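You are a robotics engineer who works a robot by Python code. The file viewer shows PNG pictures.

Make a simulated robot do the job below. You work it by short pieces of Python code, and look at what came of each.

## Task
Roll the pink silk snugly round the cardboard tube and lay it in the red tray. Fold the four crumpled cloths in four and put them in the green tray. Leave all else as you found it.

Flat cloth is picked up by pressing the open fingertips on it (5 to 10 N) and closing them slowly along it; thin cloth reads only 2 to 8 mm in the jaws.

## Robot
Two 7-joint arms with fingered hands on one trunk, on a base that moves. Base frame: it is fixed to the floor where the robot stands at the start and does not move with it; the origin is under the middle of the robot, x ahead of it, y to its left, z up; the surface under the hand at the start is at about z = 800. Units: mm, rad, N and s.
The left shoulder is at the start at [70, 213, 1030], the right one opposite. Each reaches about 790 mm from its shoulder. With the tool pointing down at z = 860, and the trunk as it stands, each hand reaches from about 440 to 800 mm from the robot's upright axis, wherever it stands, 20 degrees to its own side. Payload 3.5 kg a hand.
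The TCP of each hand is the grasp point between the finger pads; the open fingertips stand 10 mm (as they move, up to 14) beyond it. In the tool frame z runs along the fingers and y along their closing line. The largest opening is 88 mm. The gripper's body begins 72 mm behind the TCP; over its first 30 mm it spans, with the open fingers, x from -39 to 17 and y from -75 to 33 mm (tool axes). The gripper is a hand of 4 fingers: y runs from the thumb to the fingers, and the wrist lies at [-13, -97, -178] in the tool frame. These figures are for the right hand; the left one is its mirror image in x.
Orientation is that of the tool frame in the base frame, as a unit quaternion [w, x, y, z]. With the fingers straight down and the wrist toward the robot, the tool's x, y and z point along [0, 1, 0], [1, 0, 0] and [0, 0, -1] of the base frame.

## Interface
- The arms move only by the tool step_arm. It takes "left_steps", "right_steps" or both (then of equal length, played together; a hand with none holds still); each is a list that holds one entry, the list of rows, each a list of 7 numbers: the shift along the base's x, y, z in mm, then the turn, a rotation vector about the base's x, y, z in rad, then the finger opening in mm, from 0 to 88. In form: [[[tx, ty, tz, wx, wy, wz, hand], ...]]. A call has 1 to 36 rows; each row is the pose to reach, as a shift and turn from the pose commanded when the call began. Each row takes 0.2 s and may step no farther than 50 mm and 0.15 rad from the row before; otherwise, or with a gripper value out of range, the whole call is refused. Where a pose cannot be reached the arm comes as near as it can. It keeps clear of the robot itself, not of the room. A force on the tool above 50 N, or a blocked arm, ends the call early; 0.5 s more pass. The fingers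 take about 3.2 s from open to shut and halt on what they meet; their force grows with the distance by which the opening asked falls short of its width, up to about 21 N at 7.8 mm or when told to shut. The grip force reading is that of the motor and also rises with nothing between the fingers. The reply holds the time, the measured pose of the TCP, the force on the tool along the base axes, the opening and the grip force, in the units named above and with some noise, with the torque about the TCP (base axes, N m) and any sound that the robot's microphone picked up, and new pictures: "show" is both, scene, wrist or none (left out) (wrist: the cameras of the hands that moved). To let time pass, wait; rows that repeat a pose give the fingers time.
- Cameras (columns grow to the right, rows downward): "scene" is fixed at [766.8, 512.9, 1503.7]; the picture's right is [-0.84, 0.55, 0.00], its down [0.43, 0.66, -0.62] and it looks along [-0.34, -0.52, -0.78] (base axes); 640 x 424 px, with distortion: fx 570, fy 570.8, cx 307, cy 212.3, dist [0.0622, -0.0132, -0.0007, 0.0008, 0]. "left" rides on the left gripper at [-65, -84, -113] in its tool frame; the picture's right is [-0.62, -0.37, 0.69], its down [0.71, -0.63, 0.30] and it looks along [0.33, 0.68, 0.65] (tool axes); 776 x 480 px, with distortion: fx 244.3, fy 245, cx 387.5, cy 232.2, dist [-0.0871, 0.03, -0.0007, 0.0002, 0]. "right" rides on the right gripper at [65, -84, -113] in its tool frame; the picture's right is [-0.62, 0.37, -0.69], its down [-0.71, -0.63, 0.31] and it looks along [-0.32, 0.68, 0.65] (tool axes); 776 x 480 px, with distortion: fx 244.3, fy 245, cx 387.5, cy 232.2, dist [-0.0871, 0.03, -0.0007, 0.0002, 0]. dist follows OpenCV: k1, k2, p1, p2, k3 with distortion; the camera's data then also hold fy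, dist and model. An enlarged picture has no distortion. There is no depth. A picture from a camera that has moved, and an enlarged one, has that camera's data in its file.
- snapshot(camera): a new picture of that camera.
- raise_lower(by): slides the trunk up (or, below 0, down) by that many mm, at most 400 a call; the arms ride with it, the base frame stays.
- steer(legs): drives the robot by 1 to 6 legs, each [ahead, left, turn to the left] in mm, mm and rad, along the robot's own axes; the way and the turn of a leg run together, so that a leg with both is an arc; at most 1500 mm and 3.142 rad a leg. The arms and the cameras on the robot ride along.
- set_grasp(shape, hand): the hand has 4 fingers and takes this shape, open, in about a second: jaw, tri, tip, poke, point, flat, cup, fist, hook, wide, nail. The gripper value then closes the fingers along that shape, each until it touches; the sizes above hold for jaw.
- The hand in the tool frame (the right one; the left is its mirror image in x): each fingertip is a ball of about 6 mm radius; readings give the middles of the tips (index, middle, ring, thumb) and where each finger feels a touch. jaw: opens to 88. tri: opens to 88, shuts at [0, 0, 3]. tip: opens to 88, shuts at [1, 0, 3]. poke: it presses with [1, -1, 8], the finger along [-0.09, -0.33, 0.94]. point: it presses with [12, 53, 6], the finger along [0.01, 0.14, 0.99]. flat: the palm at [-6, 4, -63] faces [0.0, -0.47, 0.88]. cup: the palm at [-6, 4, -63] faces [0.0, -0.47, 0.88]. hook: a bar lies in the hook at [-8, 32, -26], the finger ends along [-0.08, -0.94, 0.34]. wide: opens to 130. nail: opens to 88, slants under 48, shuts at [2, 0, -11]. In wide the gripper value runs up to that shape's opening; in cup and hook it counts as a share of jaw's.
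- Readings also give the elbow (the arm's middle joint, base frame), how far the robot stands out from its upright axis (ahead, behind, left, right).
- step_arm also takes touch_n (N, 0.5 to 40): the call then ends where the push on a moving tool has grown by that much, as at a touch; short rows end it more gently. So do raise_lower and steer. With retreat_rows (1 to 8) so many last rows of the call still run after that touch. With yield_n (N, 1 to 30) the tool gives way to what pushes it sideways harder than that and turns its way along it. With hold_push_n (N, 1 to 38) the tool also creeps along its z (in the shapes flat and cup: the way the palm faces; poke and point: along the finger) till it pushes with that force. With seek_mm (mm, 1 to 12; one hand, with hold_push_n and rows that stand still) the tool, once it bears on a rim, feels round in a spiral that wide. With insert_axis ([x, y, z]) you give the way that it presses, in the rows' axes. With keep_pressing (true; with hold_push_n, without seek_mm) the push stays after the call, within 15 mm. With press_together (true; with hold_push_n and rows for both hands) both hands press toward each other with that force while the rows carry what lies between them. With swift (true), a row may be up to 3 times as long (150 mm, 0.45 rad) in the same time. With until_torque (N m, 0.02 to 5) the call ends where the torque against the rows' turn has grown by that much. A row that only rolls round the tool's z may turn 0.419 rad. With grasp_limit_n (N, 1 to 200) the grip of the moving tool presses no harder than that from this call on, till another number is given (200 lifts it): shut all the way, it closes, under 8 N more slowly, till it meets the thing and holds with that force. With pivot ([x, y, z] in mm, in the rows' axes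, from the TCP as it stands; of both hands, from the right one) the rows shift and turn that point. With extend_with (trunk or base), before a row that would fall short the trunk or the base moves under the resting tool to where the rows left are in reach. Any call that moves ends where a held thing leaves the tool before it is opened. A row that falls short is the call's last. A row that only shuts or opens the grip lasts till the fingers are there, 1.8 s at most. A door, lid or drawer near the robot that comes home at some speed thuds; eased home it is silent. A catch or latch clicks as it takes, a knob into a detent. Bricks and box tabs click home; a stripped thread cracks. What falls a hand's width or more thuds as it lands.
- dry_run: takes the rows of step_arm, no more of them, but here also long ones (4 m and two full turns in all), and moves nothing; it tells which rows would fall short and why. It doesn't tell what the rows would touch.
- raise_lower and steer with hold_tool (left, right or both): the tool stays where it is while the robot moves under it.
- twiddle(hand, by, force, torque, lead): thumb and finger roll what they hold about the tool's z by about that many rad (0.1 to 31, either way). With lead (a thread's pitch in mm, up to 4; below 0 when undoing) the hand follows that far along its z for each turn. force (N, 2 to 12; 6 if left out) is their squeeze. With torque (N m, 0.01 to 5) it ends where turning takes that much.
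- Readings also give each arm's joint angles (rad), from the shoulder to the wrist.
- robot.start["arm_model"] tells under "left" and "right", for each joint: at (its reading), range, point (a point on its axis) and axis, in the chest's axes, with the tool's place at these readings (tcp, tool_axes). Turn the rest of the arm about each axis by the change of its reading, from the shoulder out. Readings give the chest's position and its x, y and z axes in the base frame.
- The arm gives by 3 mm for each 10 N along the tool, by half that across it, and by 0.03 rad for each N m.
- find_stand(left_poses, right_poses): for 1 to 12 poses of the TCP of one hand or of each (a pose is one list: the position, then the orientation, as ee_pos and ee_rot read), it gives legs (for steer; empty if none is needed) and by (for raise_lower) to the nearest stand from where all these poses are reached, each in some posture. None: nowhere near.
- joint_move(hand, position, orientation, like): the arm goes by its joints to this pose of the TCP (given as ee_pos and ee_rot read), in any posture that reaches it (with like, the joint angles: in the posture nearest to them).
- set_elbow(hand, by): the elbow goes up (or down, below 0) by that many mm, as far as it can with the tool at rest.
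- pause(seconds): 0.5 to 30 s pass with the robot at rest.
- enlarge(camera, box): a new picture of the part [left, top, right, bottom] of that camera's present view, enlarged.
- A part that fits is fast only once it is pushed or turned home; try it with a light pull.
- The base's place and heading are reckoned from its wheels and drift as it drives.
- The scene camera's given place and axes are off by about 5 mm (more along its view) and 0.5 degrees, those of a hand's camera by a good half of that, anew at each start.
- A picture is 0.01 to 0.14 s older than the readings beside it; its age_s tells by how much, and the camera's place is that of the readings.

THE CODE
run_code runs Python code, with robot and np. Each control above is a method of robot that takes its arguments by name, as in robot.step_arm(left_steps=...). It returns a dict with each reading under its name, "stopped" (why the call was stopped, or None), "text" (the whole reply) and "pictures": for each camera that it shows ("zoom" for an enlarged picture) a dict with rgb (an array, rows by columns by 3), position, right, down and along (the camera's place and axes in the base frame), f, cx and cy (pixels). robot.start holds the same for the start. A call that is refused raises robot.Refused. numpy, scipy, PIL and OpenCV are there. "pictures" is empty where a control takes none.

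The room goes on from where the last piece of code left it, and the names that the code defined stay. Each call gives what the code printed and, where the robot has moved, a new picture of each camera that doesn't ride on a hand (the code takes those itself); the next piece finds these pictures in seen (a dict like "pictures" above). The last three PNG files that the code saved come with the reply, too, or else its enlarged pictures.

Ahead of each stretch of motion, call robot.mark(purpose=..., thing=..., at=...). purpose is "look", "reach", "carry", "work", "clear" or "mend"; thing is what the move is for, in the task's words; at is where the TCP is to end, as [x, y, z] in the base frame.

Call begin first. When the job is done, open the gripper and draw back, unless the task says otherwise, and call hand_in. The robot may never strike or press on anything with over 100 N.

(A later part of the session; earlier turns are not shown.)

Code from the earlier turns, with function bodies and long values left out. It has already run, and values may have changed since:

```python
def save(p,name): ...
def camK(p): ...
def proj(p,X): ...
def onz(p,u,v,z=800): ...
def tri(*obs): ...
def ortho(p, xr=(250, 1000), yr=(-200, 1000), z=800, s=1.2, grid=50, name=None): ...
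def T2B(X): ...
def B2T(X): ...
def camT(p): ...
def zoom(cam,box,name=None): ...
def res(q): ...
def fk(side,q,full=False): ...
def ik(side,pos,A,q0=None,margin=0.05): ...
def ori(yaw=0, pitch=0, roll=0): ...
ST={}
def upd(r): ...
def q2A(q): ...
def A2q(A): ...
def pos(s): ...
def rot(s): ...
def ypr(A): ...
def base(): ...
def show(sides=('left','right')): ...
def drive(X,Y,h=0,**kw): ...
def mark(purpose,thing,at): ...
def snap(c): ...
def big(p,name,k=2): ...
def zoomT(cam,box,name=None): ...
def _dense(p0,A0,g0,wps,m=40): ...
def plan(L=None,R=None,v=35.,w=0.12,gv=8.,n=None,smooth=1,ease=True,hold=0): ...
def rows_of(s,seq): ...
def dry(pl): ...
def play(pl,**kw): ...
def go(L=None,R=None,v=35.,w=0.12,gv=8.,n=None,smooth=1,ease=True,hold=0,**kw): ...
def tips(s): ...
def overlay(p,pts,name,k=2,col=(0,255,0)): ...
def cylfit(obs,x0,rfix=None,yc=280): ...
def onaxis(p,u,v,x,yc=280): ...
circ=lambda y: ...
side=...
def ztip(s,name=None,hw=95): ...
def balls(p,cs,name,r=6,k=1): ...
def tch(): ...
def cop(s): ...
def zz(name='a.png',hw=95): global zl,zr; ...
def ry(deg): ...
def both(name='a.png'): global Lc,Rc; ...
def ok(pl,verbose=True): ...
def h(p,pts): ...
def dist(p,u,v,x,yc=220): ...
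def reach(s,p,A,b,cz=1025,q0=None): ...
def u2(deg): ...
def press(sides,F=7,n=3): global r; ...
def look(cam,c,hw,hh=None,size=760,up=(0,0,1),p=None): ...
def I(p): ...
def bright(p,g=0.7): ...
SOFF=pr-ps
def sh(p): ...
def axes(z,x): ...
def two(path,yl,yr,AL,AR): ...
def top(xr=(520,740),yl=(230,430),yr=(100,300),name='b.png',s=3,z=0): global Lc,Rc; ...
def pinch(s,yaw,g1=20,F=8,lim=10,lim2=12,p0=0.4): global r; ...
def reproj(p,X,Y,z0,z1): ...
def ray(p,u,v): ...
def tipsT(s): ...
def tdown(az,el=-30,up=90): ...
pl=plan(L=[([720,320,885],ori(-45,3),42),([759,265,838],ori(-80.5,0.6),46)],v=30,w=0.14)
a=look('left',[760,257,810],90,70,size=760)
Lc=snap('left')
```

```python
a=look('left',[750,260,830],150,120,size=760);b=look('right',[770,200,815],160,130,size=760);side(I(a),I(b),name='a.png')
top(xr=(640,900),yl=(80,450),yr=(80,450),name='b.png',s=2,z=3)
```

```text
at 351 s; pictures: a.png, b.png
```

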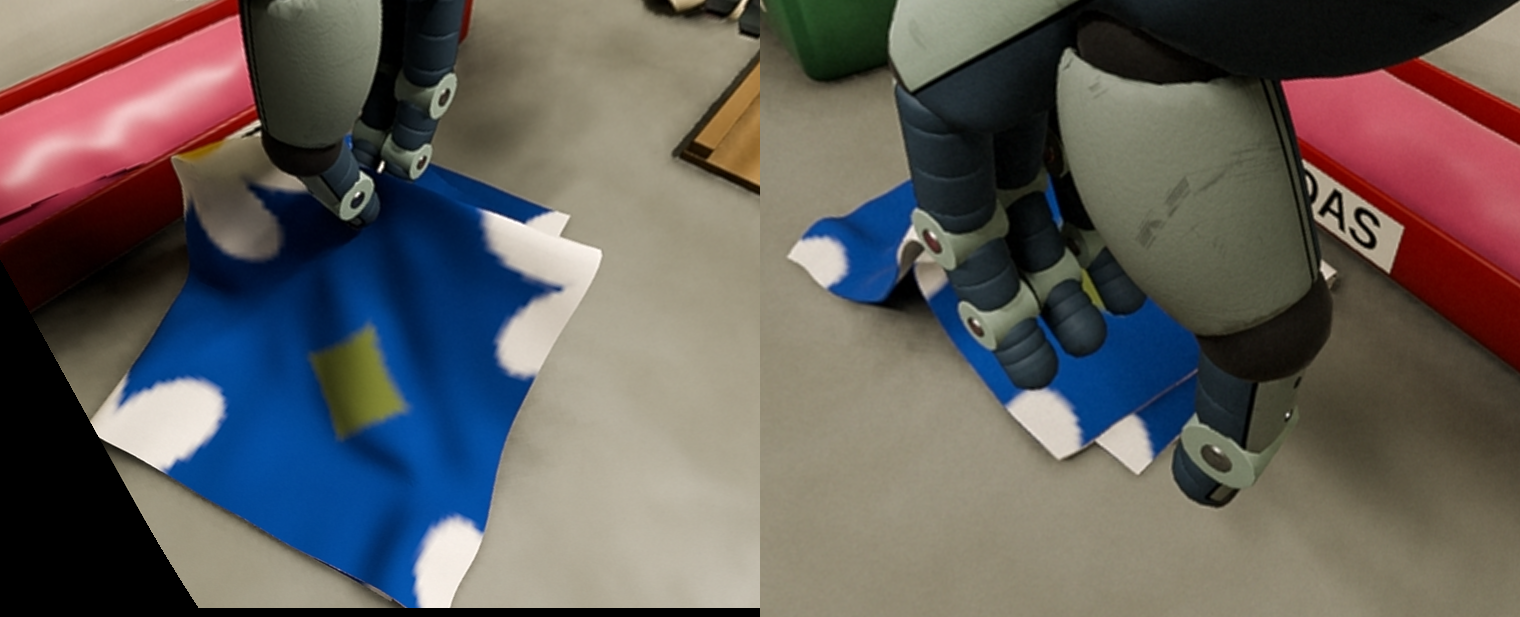

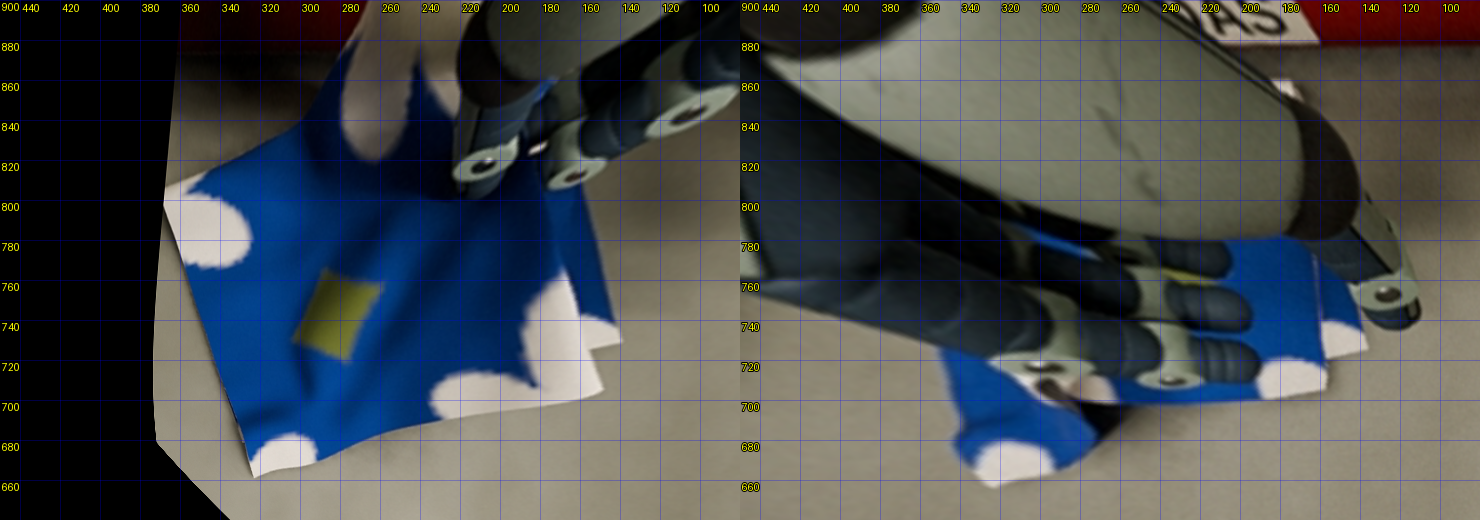

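```python
b=look('right',[685,265,825],55,50,size=760);a=ztip('left',hw=50);S=snap('scene');c=zoomT('scene',[380,330,640,424])
side(I(b),I(a),name='a.png');print(ST['left_fingertips'],ST.get('left_touch'))
```

```text
[[-5.2, 8.0, 3.0], [8.5, 6.6, 2.8], [22.7, 2.4, 0.2], [-0.7, -5.6, 1.5]] [None, None, None, [-2.5, -3.8, 9.5]]
at 351 s; pictures: a.png
```

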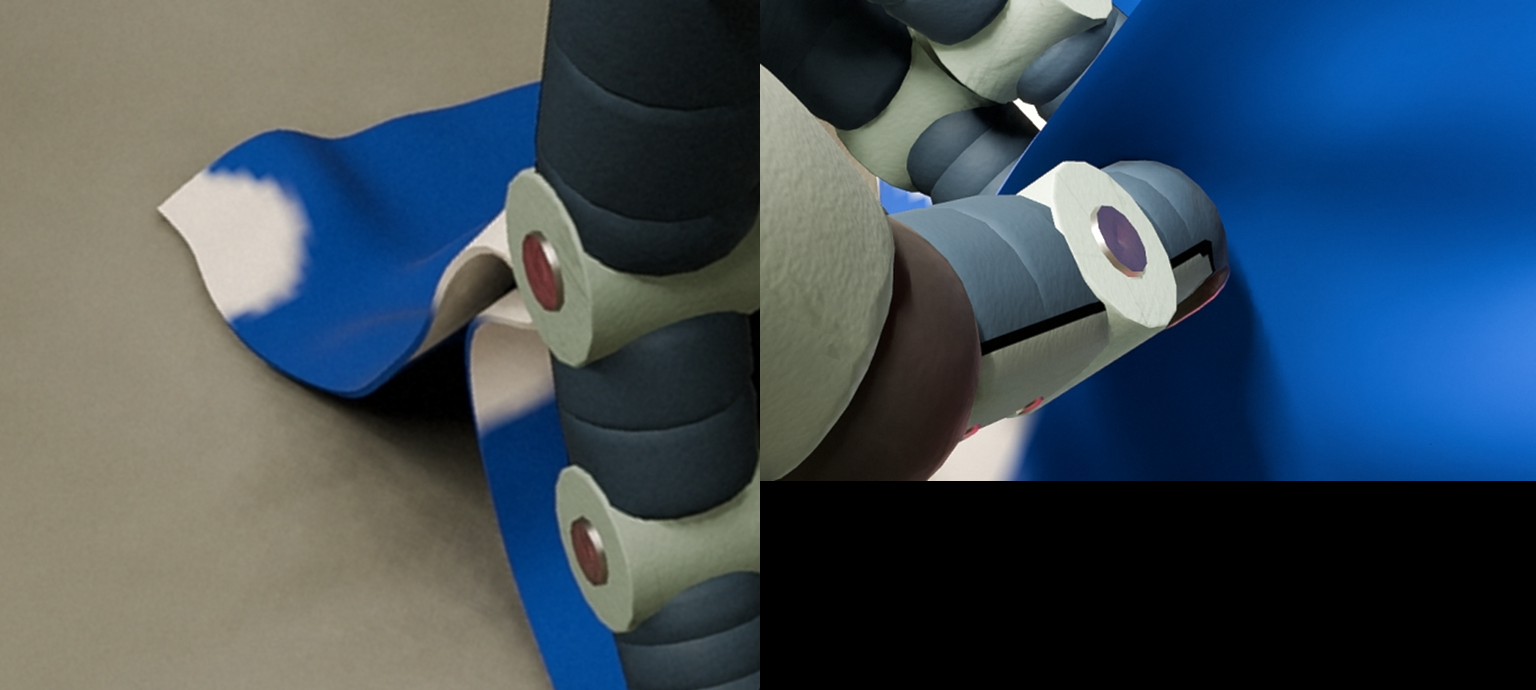

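```python
mark('mend','blue cloth',[758,257,850])
r=go(L=[([758,257,868],None,0)],v=10,ease=False)
r=go(L=[([758,257,864],None,14),([758,257,849],ori(-80,1),16)],v=8,gv=7,ease=False)
a=ztip('left',hw=70)
r=go(L=[(None,None,0)],gv=6,ease=False,hold=1,grasp_limit_n=12);show(['left']);print(ST['left_fingertips'])
b=look('left',[750,260,830],150,120,size=700);c=look('right',[700,250,825],90,80,size=600);side(I(a),I(b),I(c),name='a.png')
```

```text
t 354.9 stopped: None base [215.384 276.308   0.007] chest z 1023.6
  left [758.3 256.6 849.3] [-80.    1.2   0. ] F [ 0.6  0.7 -0.1] w 6.8 g 12.0 q [ 2.1   0.21  0.79  1.42  0.17 -0.58 -1.31]
[[-4.0, 7.5, 2.6], [9.0, 7.8, 3.0], [22.9, 3.9, 0.4], [-0.2, -5.2, 1.5]]
at 355 s; pictures: scene
```

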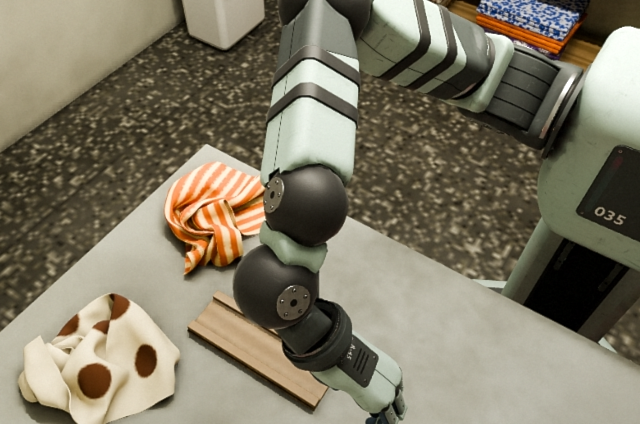

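```python
side(I(a),I(b),I(c),name='f.png');top(xr=(640,900),yl=(80,450),yr=(80,450),name='g.png',s=2,z=3)
```

```text
at 355 s; pictures: g.png
```

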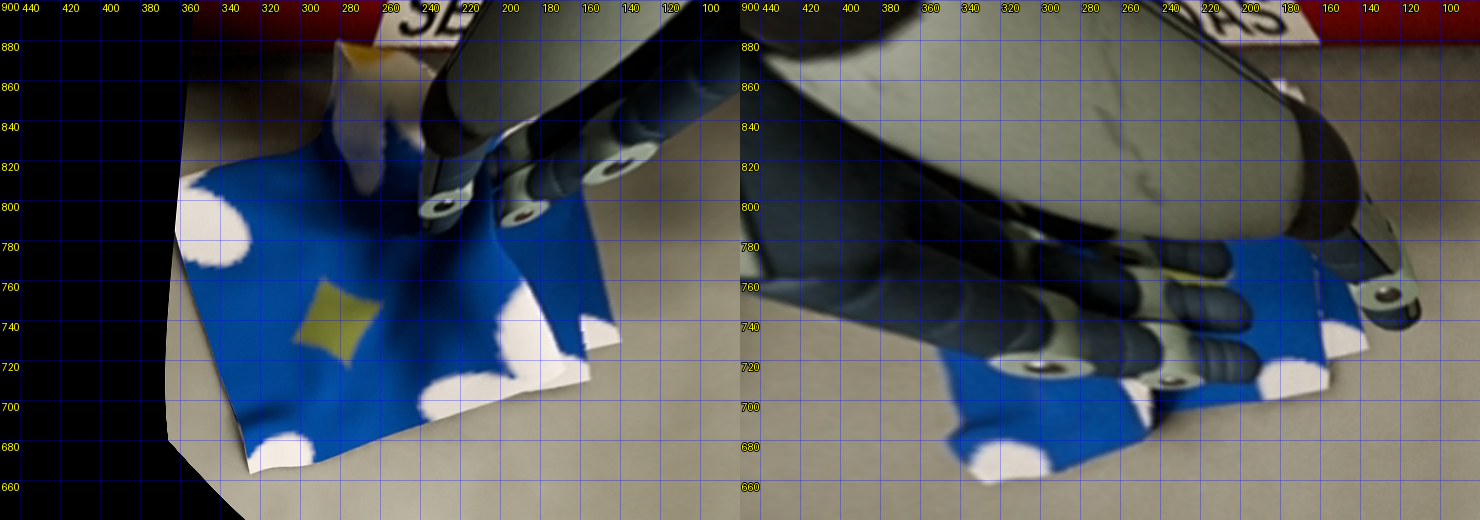

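```python
mark('work','blue cloth',[752,260,935])
r=go(L=[([752,260,935],None,0)],v=20);show(['left'])
b=look('left',[750,260,860],130,110,size=700);c=look('right',[740,250,850],130,110,size=700);side(I(b),I(c),name='a.png')
```

```text
t 356.7 stopped: None base [215.384 276.308   0.007] chest z 1023.6
  left [751.8 260.7 935.9] [-80.    1.1   0. ] F [ 0.4  0.8 -0.1] w 6.7 g 11.9 q [ 2.26  0.23  0.82  1.41  0.21 -0.73 -1.23]
at 358 s; pictures: scene, a.png
```

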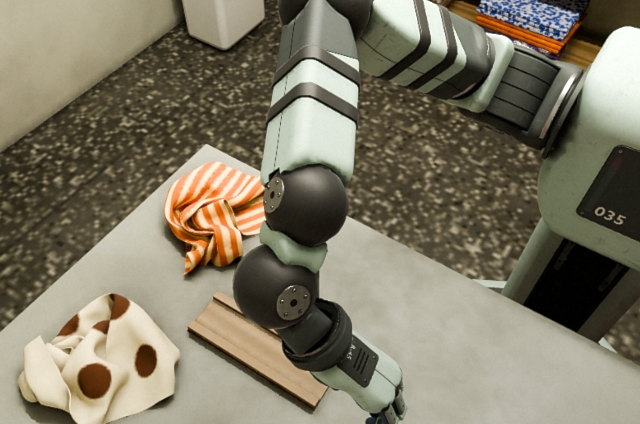

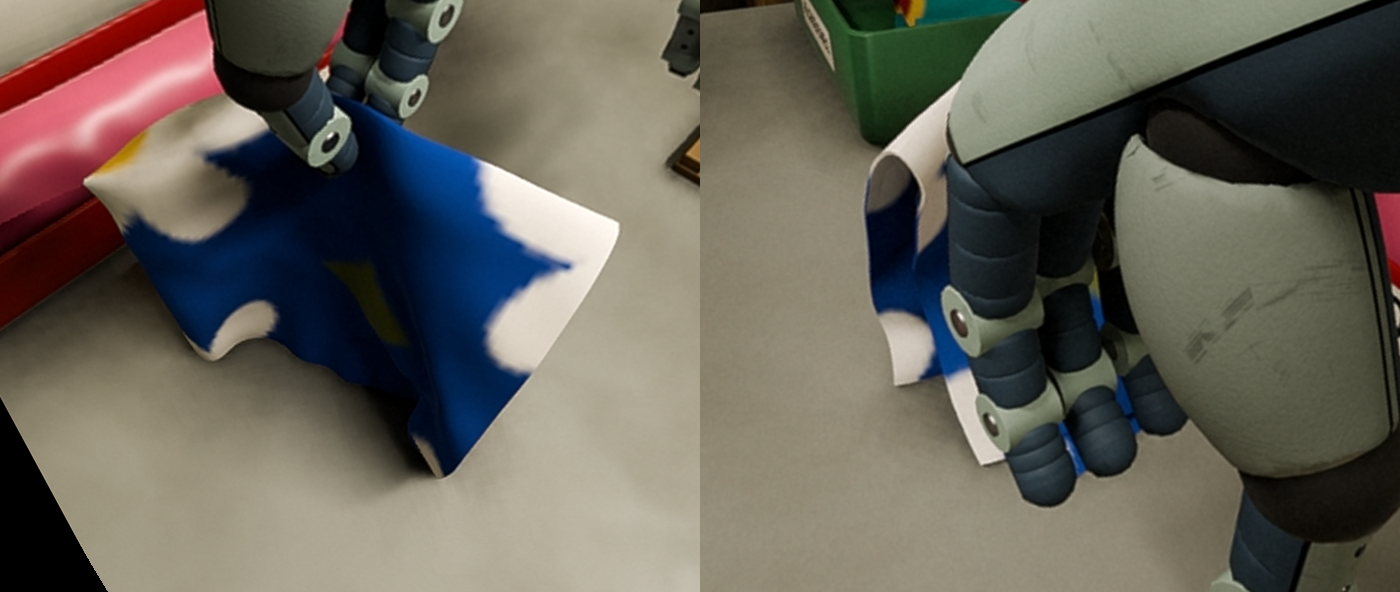

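```python
S=snap('scene');c1=zoomT('scene',[5,280,195,424]);c2=zoomT('scene',[140,150,310,290])
side(I(c1),I(c2),name='a.png')
ortho(sh(S),xr=(400,940),yr=(-370,-60),z=812,s=2,grid=20,name='b.png')
```

```text
at 358 s; pictures: a.png, b.png
```

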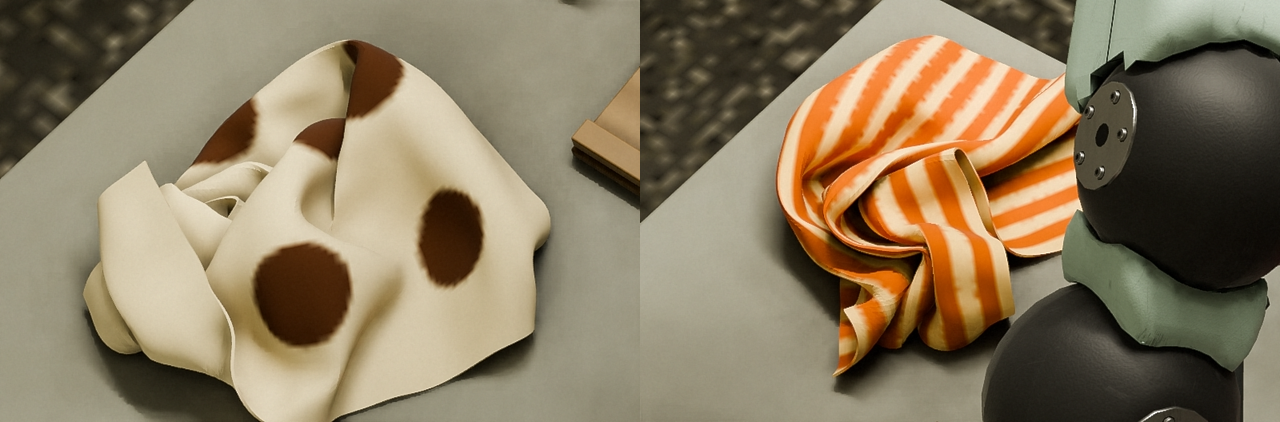

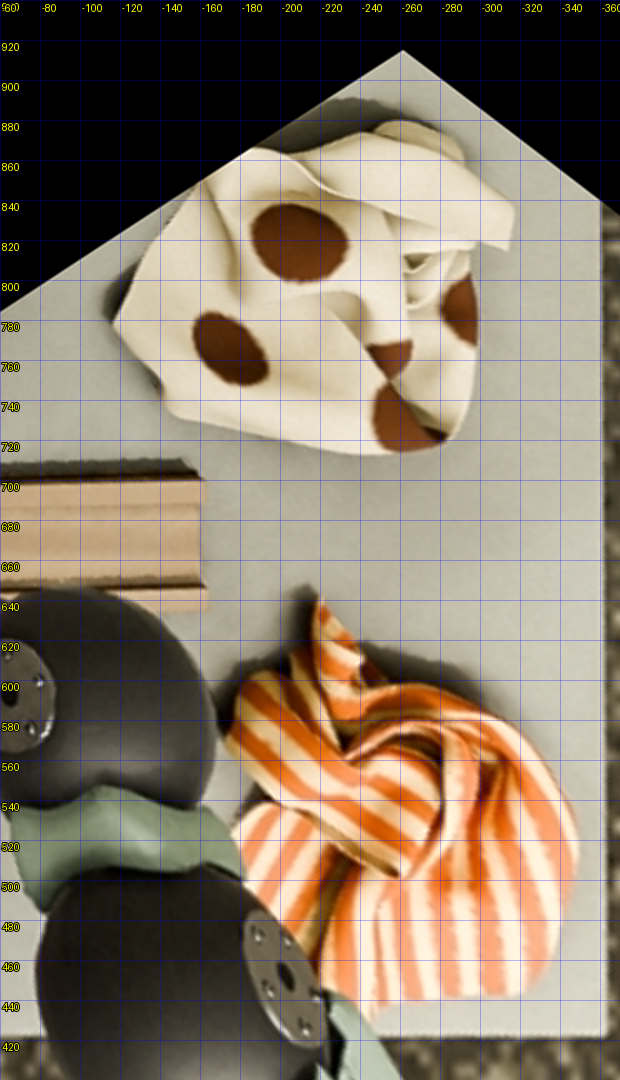

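```python
mark('carry','blue cloth',[880,608,880])
pl=plan(L=[([745,275,985],ori(-70,3),0),([715,400,1030],ori(-35,8),0),([690,520,1030],ori(-8,10),0),([680,592,1005],ori(0,10),0),([705,608,975],ori(0,10),0),([775,608,945],ori(0,8),0),([845,608,910],ori(0,4),0),([878,608,880],ori(0,1),0)],v=32,w=0.11)
if ok(pl):
    r=play(pl);show(['left'])
    Lc=snap('left');side(I(Lc),ortho(Lc,xr=(700,990),yr=(460,750),z=815,s=2,grid=50),name='a.png')
```

```text
t 363.6 stopped: None base [215.384 276.308   0.007] chest z 1022.6
  left [878.9 607.5 879.2] [ 0.   0.8 -0.2] F [0.  0.9 0. ] w 6.7 g 11.9 q [ 2.11  0.64  0.81  1.17  0.75 -0.2  -0.92]
at 364 s; pictures: scene, a.png
```

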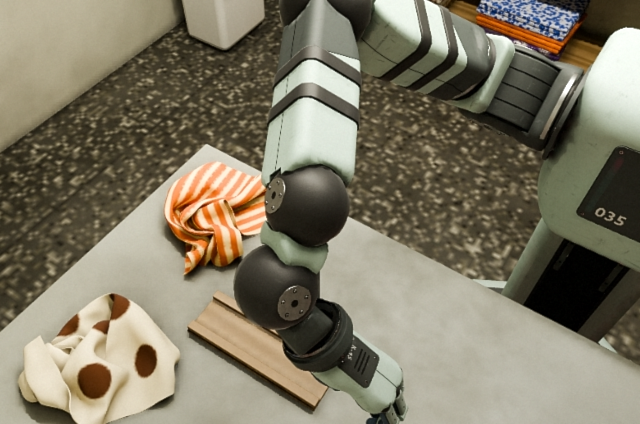

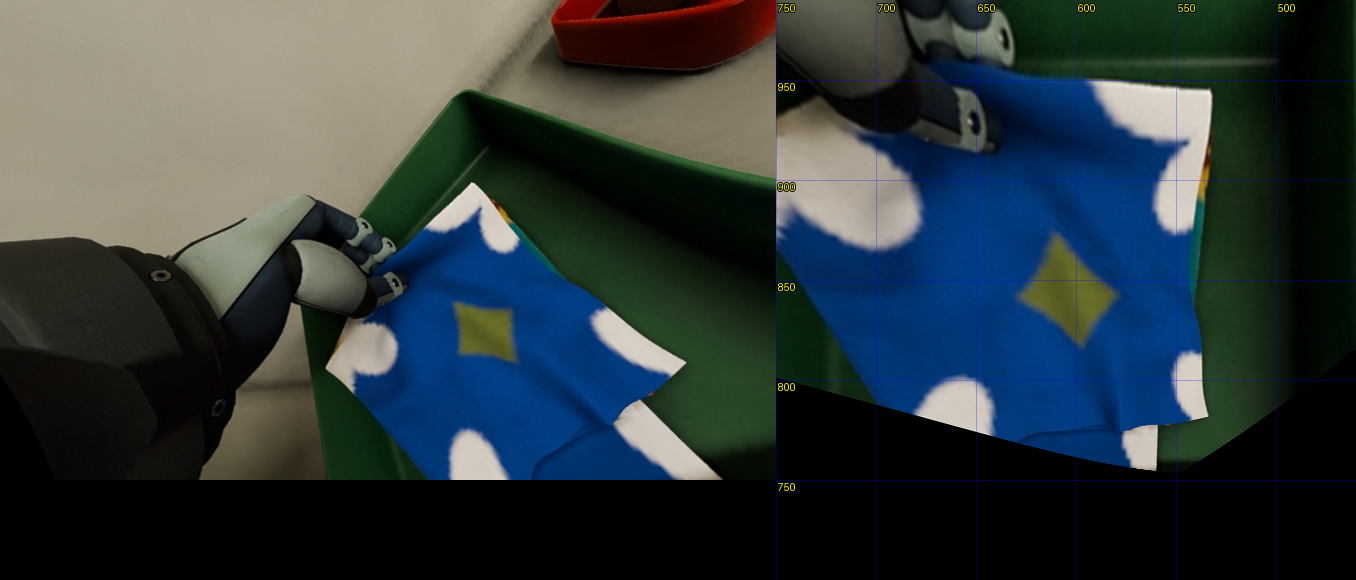

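```python
r=go(L=[([898,608,858],ori(0,0),0),([906,608,838],ori(0,-2),0)],v=14,touch_n=3);show(['left'])
Lc=snap('left');side(I(Lc),ortho(Lc,xr=(700,990),yr=(460,750),z=818,s=2,grid=50),name='a.png')
```

```text
t 366.1 stopped: None base [215.384 276.308   0.007] chest z 1022.6
  left [905.6 607.7 838.2] [ 0.  -1.6  0.2] F [0.1 0.7 0.1] w 6.7 g 11.9 q [ 1.95  0.52  0.78  0.92  0.68 -0.31 -0.94]
at 366 s; pictures: scene, a.png
```

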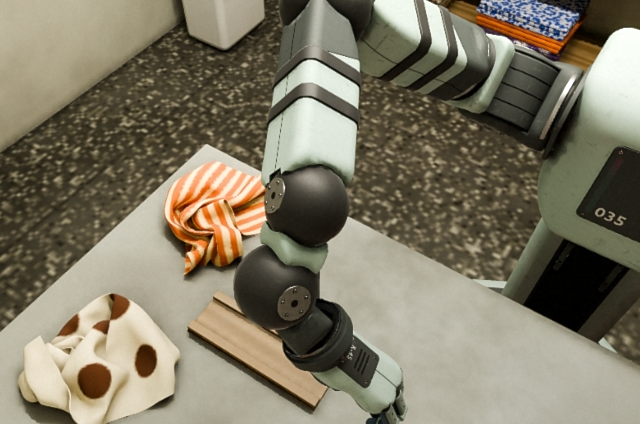

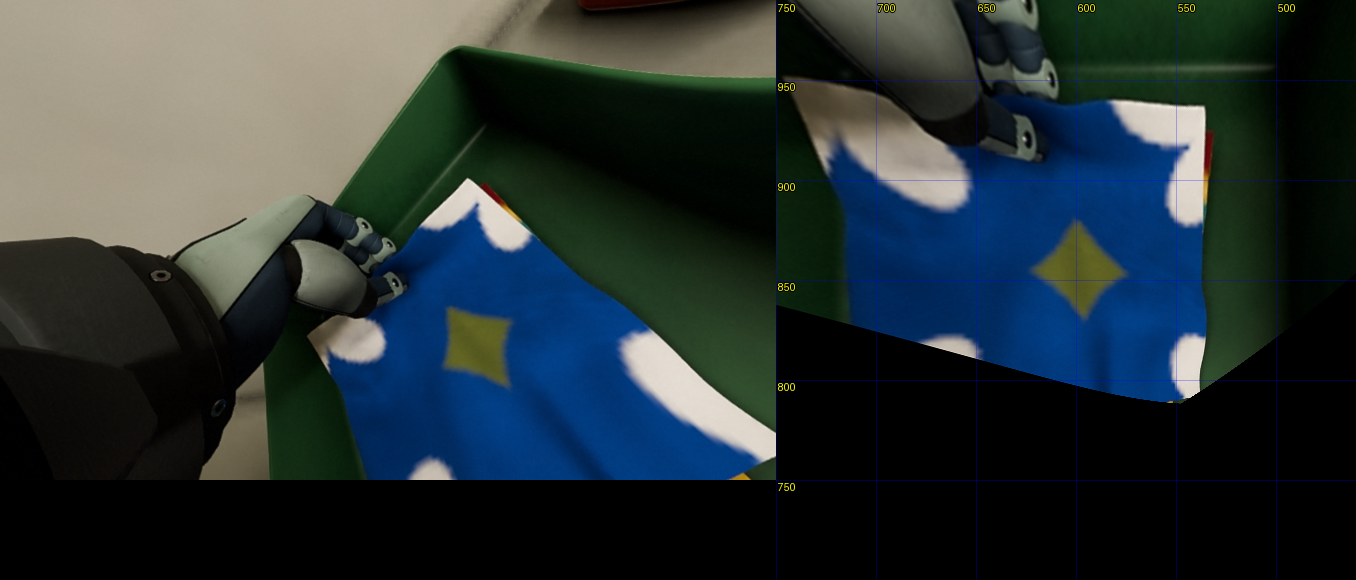

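```python
mark('clear','blue cloth',[790,580,955])
r=go(L=[([910,608,839],None,22)],gv=6,ease=False)
r=go(L=[([921,608,858],ori(0,0),22),([920,608,890],ori(0,0),26),([875,600,935],ori(0,3),32),([790,580,955],ori(0,5),36)],v=28);show(['left'])
Lc=snap('left');a=look('left',[850,612,820],125,110,size=700)
side(I(a),ortho(Lc,xr=(700,990),yr=(460,750),z=820,s=2.2,grid=50),name='a.png')
```

```text
t 370.3 stopped: None base [215.384 276.308   0.007] chest z 1023.1
  left [789.8 579.9 955.3] [ 0.1  4.9 -0.2] F [ 0.4  0.7 -0.1] w 35.1 g 0.1 q [ 2.46  0.86  0.85  1.7   0.96 -0.03 -0.76]
at 370 s; pictures: scene, a.png
```

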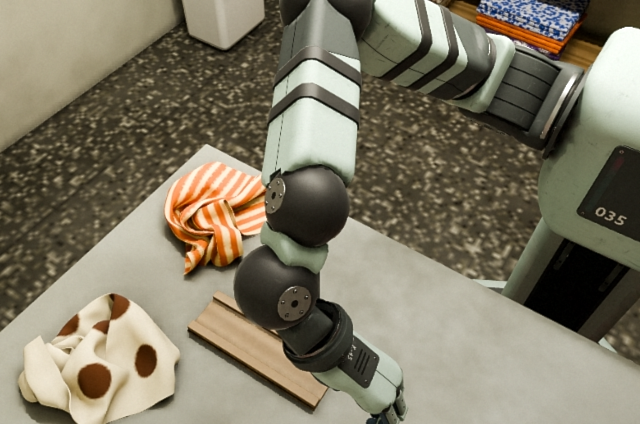

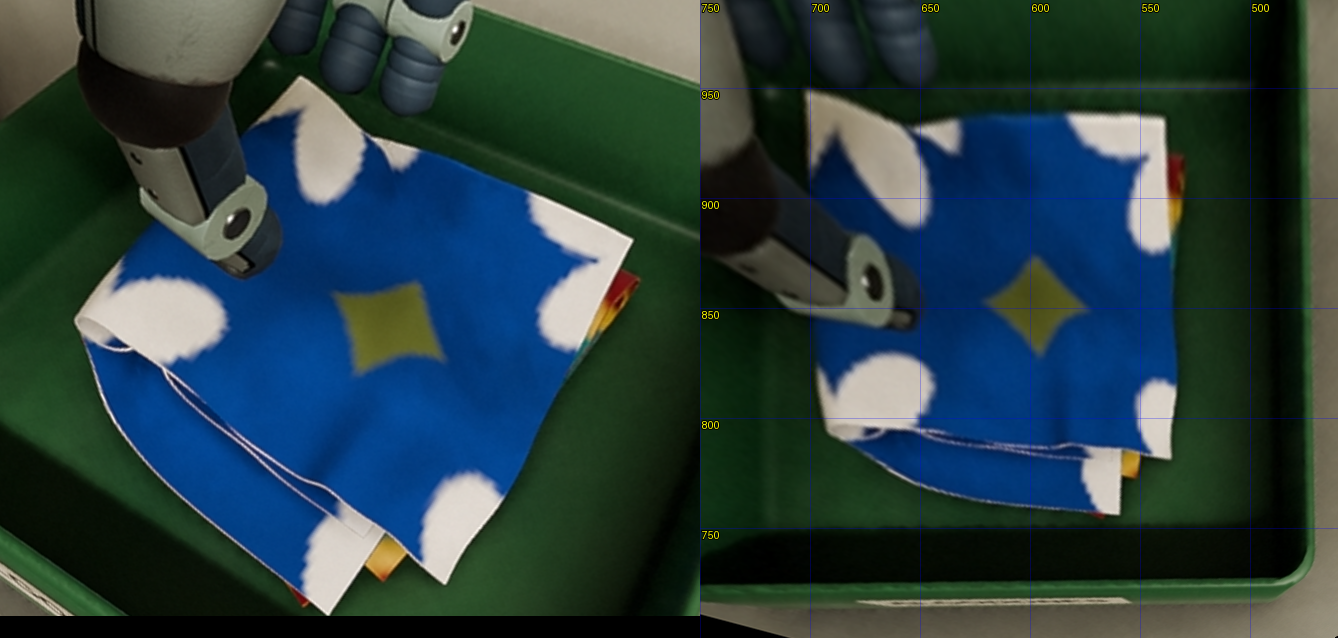

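```python
print(ST['stands out'])
print(robot.start['text'][:1800])
S=snap('scene');print('bin',onz(S,222,50,0),onz(S,262,22,0),'wall',onz(S,0,150,0),onz(S,180,22,0))
both('a.png')
```

```text
[630.0, 260.0, 500.0, 450.0]
time: 0.0
left_ee_pos: [446.2, 321.5, 999.4]
left_ee_rot: [-0.001, 0.708, 0.706, -0.006]
left_contact_force: [0.0, 0.0, 0.0]
left_torque: [0.0, 0.0, 0.0]
left_gripper_width: 87.7
left_grasp_force: 0.0
left_shape: jaw
left_fingertips: [[-4.5, 49.7, 2.3], [9.2, 49.8, 3.3], [22.8, 50.2, 0.0], [-0.3, -50.1, 0.3]]
left_joint angles: [2.808, 1.11, 0.897, 2.047, 1.339, -0.171, -0.7]
left_elbow: [137.0, 466.9, 1167.0]
right_ee_pos: [554.6, -79.2, 1054.1]
right_ee_rot: [0.0, 0.706, 0.708, 0.002]
right_contact_force: [0.0, 0.0, 0.0]
right_torque: [0.0, 0.0, 0.0]
right_gripper_width: 87.7
right_grasp_force: 0.1
right_shape: jaw
right_fingertips: [[4.8, 48.4, 1.8], [-9.7, 49.5, 2.6], [-22.0, 50.2, 0.1], [0.3, -49.8, 0.4]]
right_joint angles: [2.608, 0.192, 0.897, 1.506, 0.991, -0.414, -0.262]
right_elbow: [235.0, -247.1, 1272.9]
trunk travel left (down, up): [-593.0, 247.0]
robot x, y, heading: [0.7, -1.7, 0.003]
stands out: [620.0, 260.0, 540.0, 320.0]
chest position: [2.6, 1.2, 1029.5]
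chest axes: [[1.0, 0.0, -0.0026], [0.0, 1.0, -0.0012], [0.0026, 0.0012, 1.0]]
bin [ -623.93660491 -1290.49767486     0.        ] [ -886.58881753 -1270.41833027     0.        ] wall [  293.16843747 -1574.3890016      0.        ] [ -678.22098774 -1576.23097022     0.        ]
at 370 s; pictures: a.png
```

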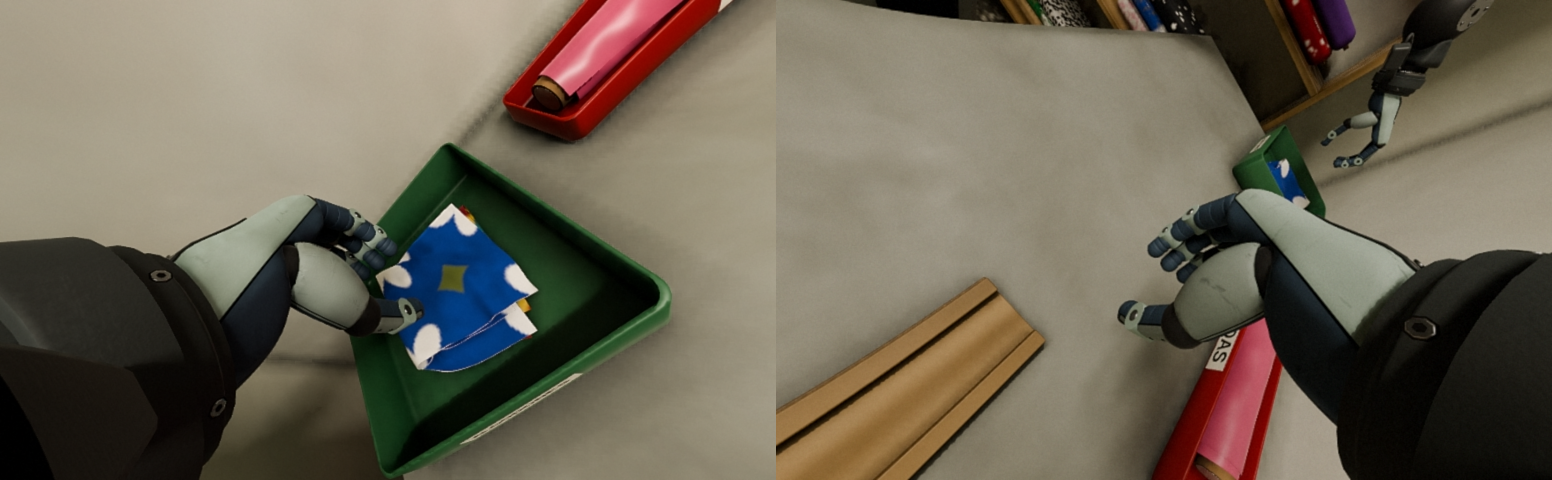

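```python
mark('reach','cream cloth',[770,220,955])
r=drive(195,-85,0);show()
both('a.png')
```

```text
t 372.8 stopped: None base [189.093 -86.349  -0.006] chest z 1022.9
  left [770.7 209.2 954.2] [-0.4  4.7 -0.3] F [ 0.3  1.  -0.4] w 35.1 g 0.1 q [ 2.45  0.86  0.85  1.7   0.96 -0.03 -0.76]
  right [ 671.4 -269.5  915.7] [99.8 -4.9  0.3] F [0.4 0.2 0.2] w 34.2 g 0.1 q [ 2.37  0.63  0.75  1.6   0.68 -1.   -2.08]
at 373 s; pictures: scene, a.png
```

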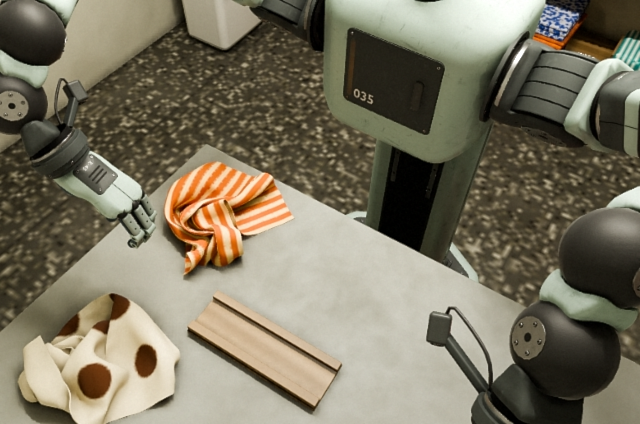

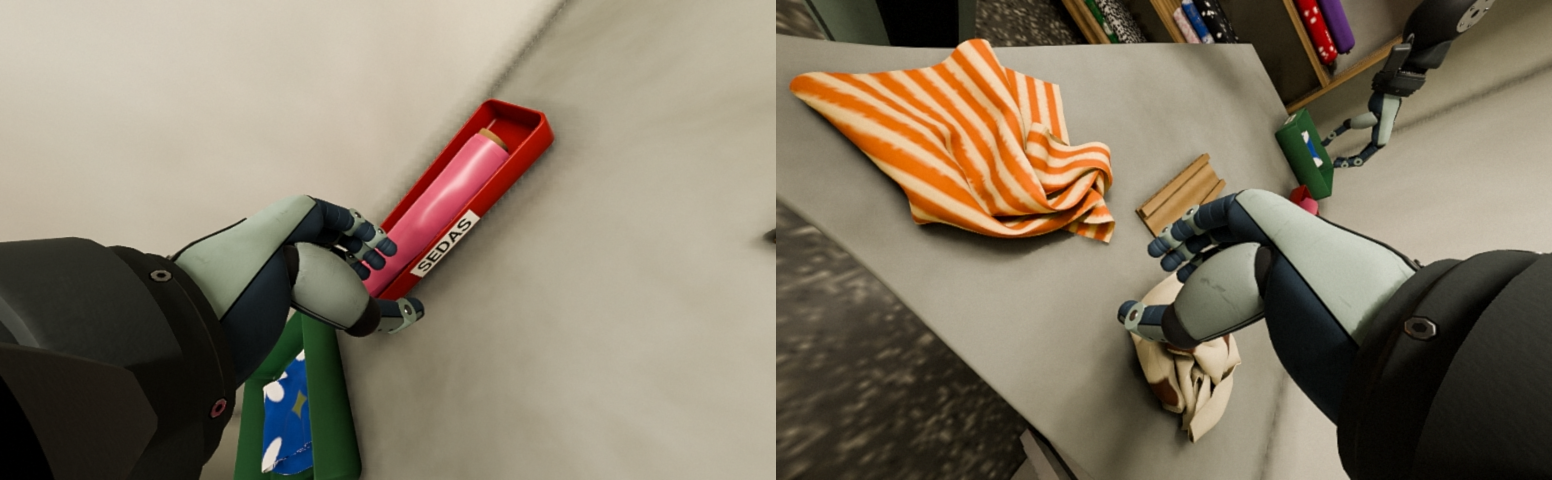

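```python
a=look('right',[815,-255,835],75,60,size=800);b=look('scene',[815,-255,835],90,72,size=800)
side(I(a),I(b),name='a.png')
oR=look('right',[540,-230,820],140,100,size=850);oS=look('scene',[540,-230,820],140,110,size=850)
side(I(oR),I(oS),name='b.png')
w1=look('right',[668,-60,820],70,50,size=700);w2=look('scene',[668,-60,820],130,100,size=700);side(I(w1),I(w2),name='c.png');print(a['position'])
```

```text
[ 621.00526362 -352.57401005 1035.7       ]
at 373 s; pictures: a.png, b.png, c.png
```

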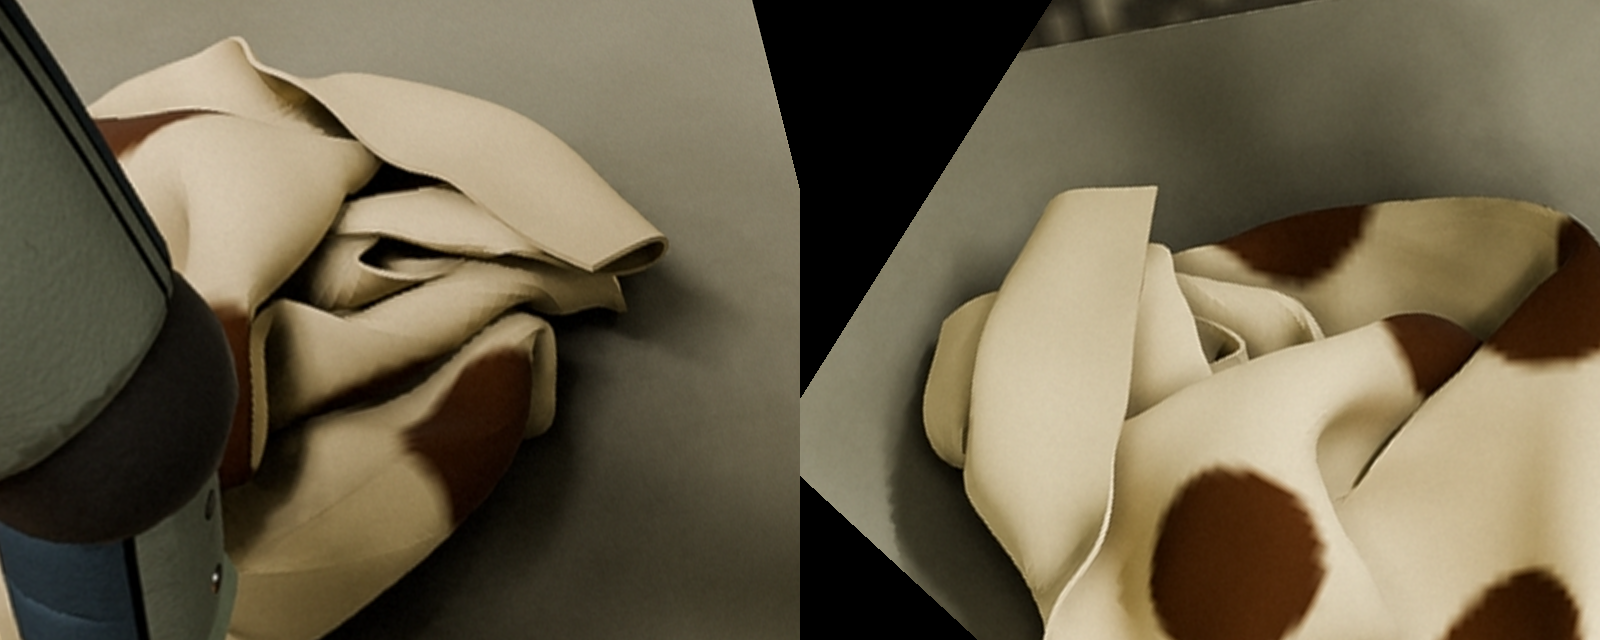

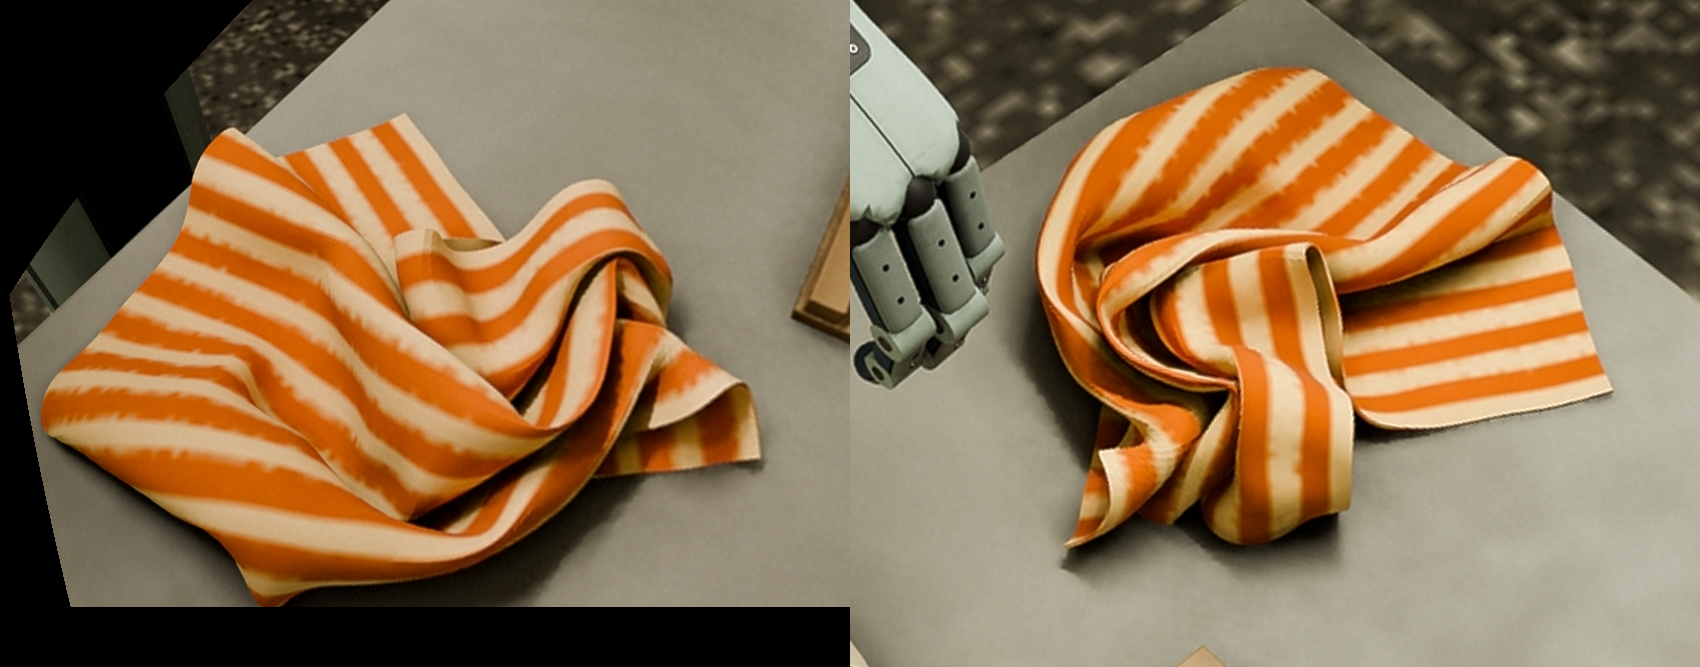

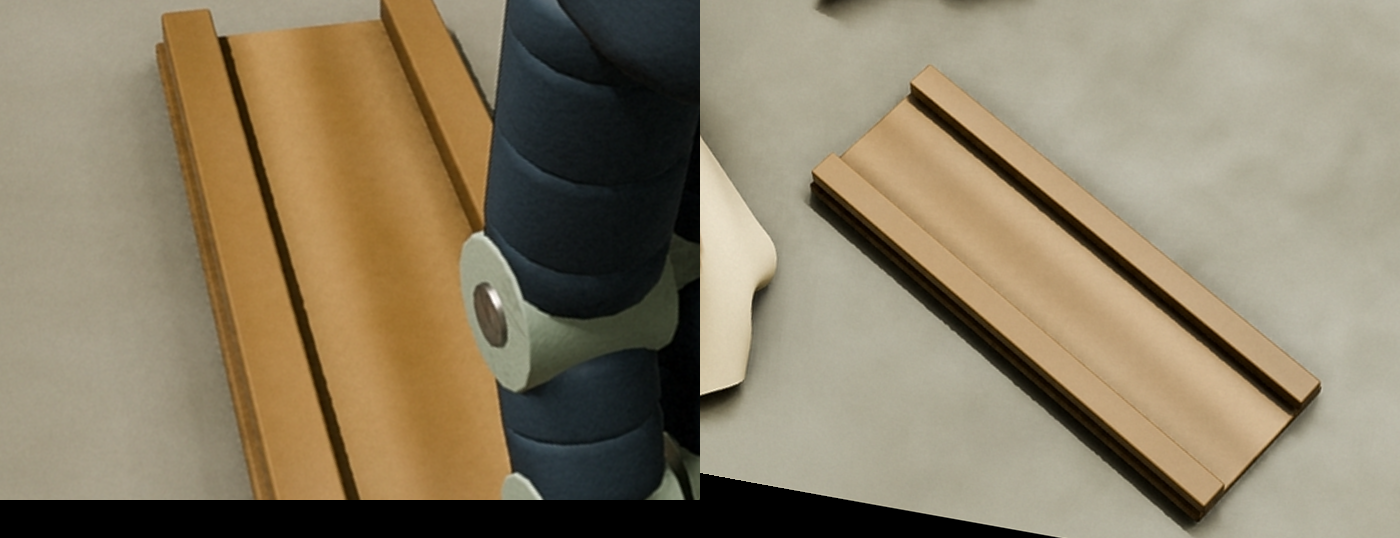

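```python
print(SOFF)
print('rest',onz(w1,163,13,823).round(1),onz(w2,620,383,823).round(1),tri((w1,163,13),(w2,620,383)))
print('orange flat',onz(oR,405,114,807).round(1),onz(oS,762,391,807).round(1),tri((oR,405,114),(oS,762,391)))
print('orange far',tri((oR,760,460),(oS,215,548)))
print('Q',tri((a,592,270),(b,357,186)))
print('Q bend',tri((a,668,245),(b,262,192)))
print('edge1',tri((a,457,188),(b,337,300)))
print('edge peak',tri((a,235,38),(b,262,610)))
```

```text
[ 0.21102952 -4.90709871 -1.        ]
rest [638.4  38.4 823. ] [633.8  42.5 823. ] (array([636.2,  41.9, 822.2]), [2.5, 2.5])
orange flat [ 475.4 -147.4  807. ] [ 467.1 -144.9  807. ] (array([ 470.4, -144.6,  805.7]), [3.5, 3.5])
orange far (array([ 647.7, -216.1,  813.9]), [5.1, 5.1])
Q (array([ 821.4, -285.5,  851.9]), [4.1, 4.1])
Q bend (array([ 841.9, -293.2,  845.2]), [4.1, 4.1])
edge1 (array([ 831.9, -255. ,  852.6]), [3.4, 3.4])
edge peak (array([ 863.2, -186.1,  847.1]), [4.6, 4.6])
at 373 s; pictures: none, as the robot has not moved
```

```python
SOFF=np.array([7.,-3,0])
AQ=ori(20,40,0)
mark('reach','cream cloth',[787,-70,860])
pl=plan(L=[([780,60,920],ori(-50,12),36),([787,-70,862],ori(-85,25),34)],R=[([730,-295,915],ori(55,18),30),([785,-297,878],AQ,26)],v=32,w=0.13)
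if ok(pl):
    r=play(pl);show()
    a=look('right',[830,-275,848],50,40,size=750);b=look('scene',[830,-275,848],60,48,size=750);side(I(a),I(b),name='a.png')
    c=look('left',[785,-135,815],65,50,size=750);d=look('scene',[785,-135,815],75,58,size=750);side(I(c),I(d),name='b.png')
```

```text
t 376.8 stopped: None base [189.029 -86.756  -0.006] chest z 1024.2
  left [787.2 -71.  862.7] [-85.1  25.2   0. ] F [ 0.8  0.5 -0.1] w 34.9 g 0.1 q [ 1.78  0.47  1.03  1.18  0.01 -0.81 -1.58]
  right [ 785.6 -298.9  878.3] [19.9 40.1  0.2] F [ 0.3  0.2 -0.5] w 27.0 g 0.2 q [ 1.87  1.14  0.96  2.02 -0.13  0.48 -1.5 ]
at 377 s; pictures: scene, a.png, b.png
```

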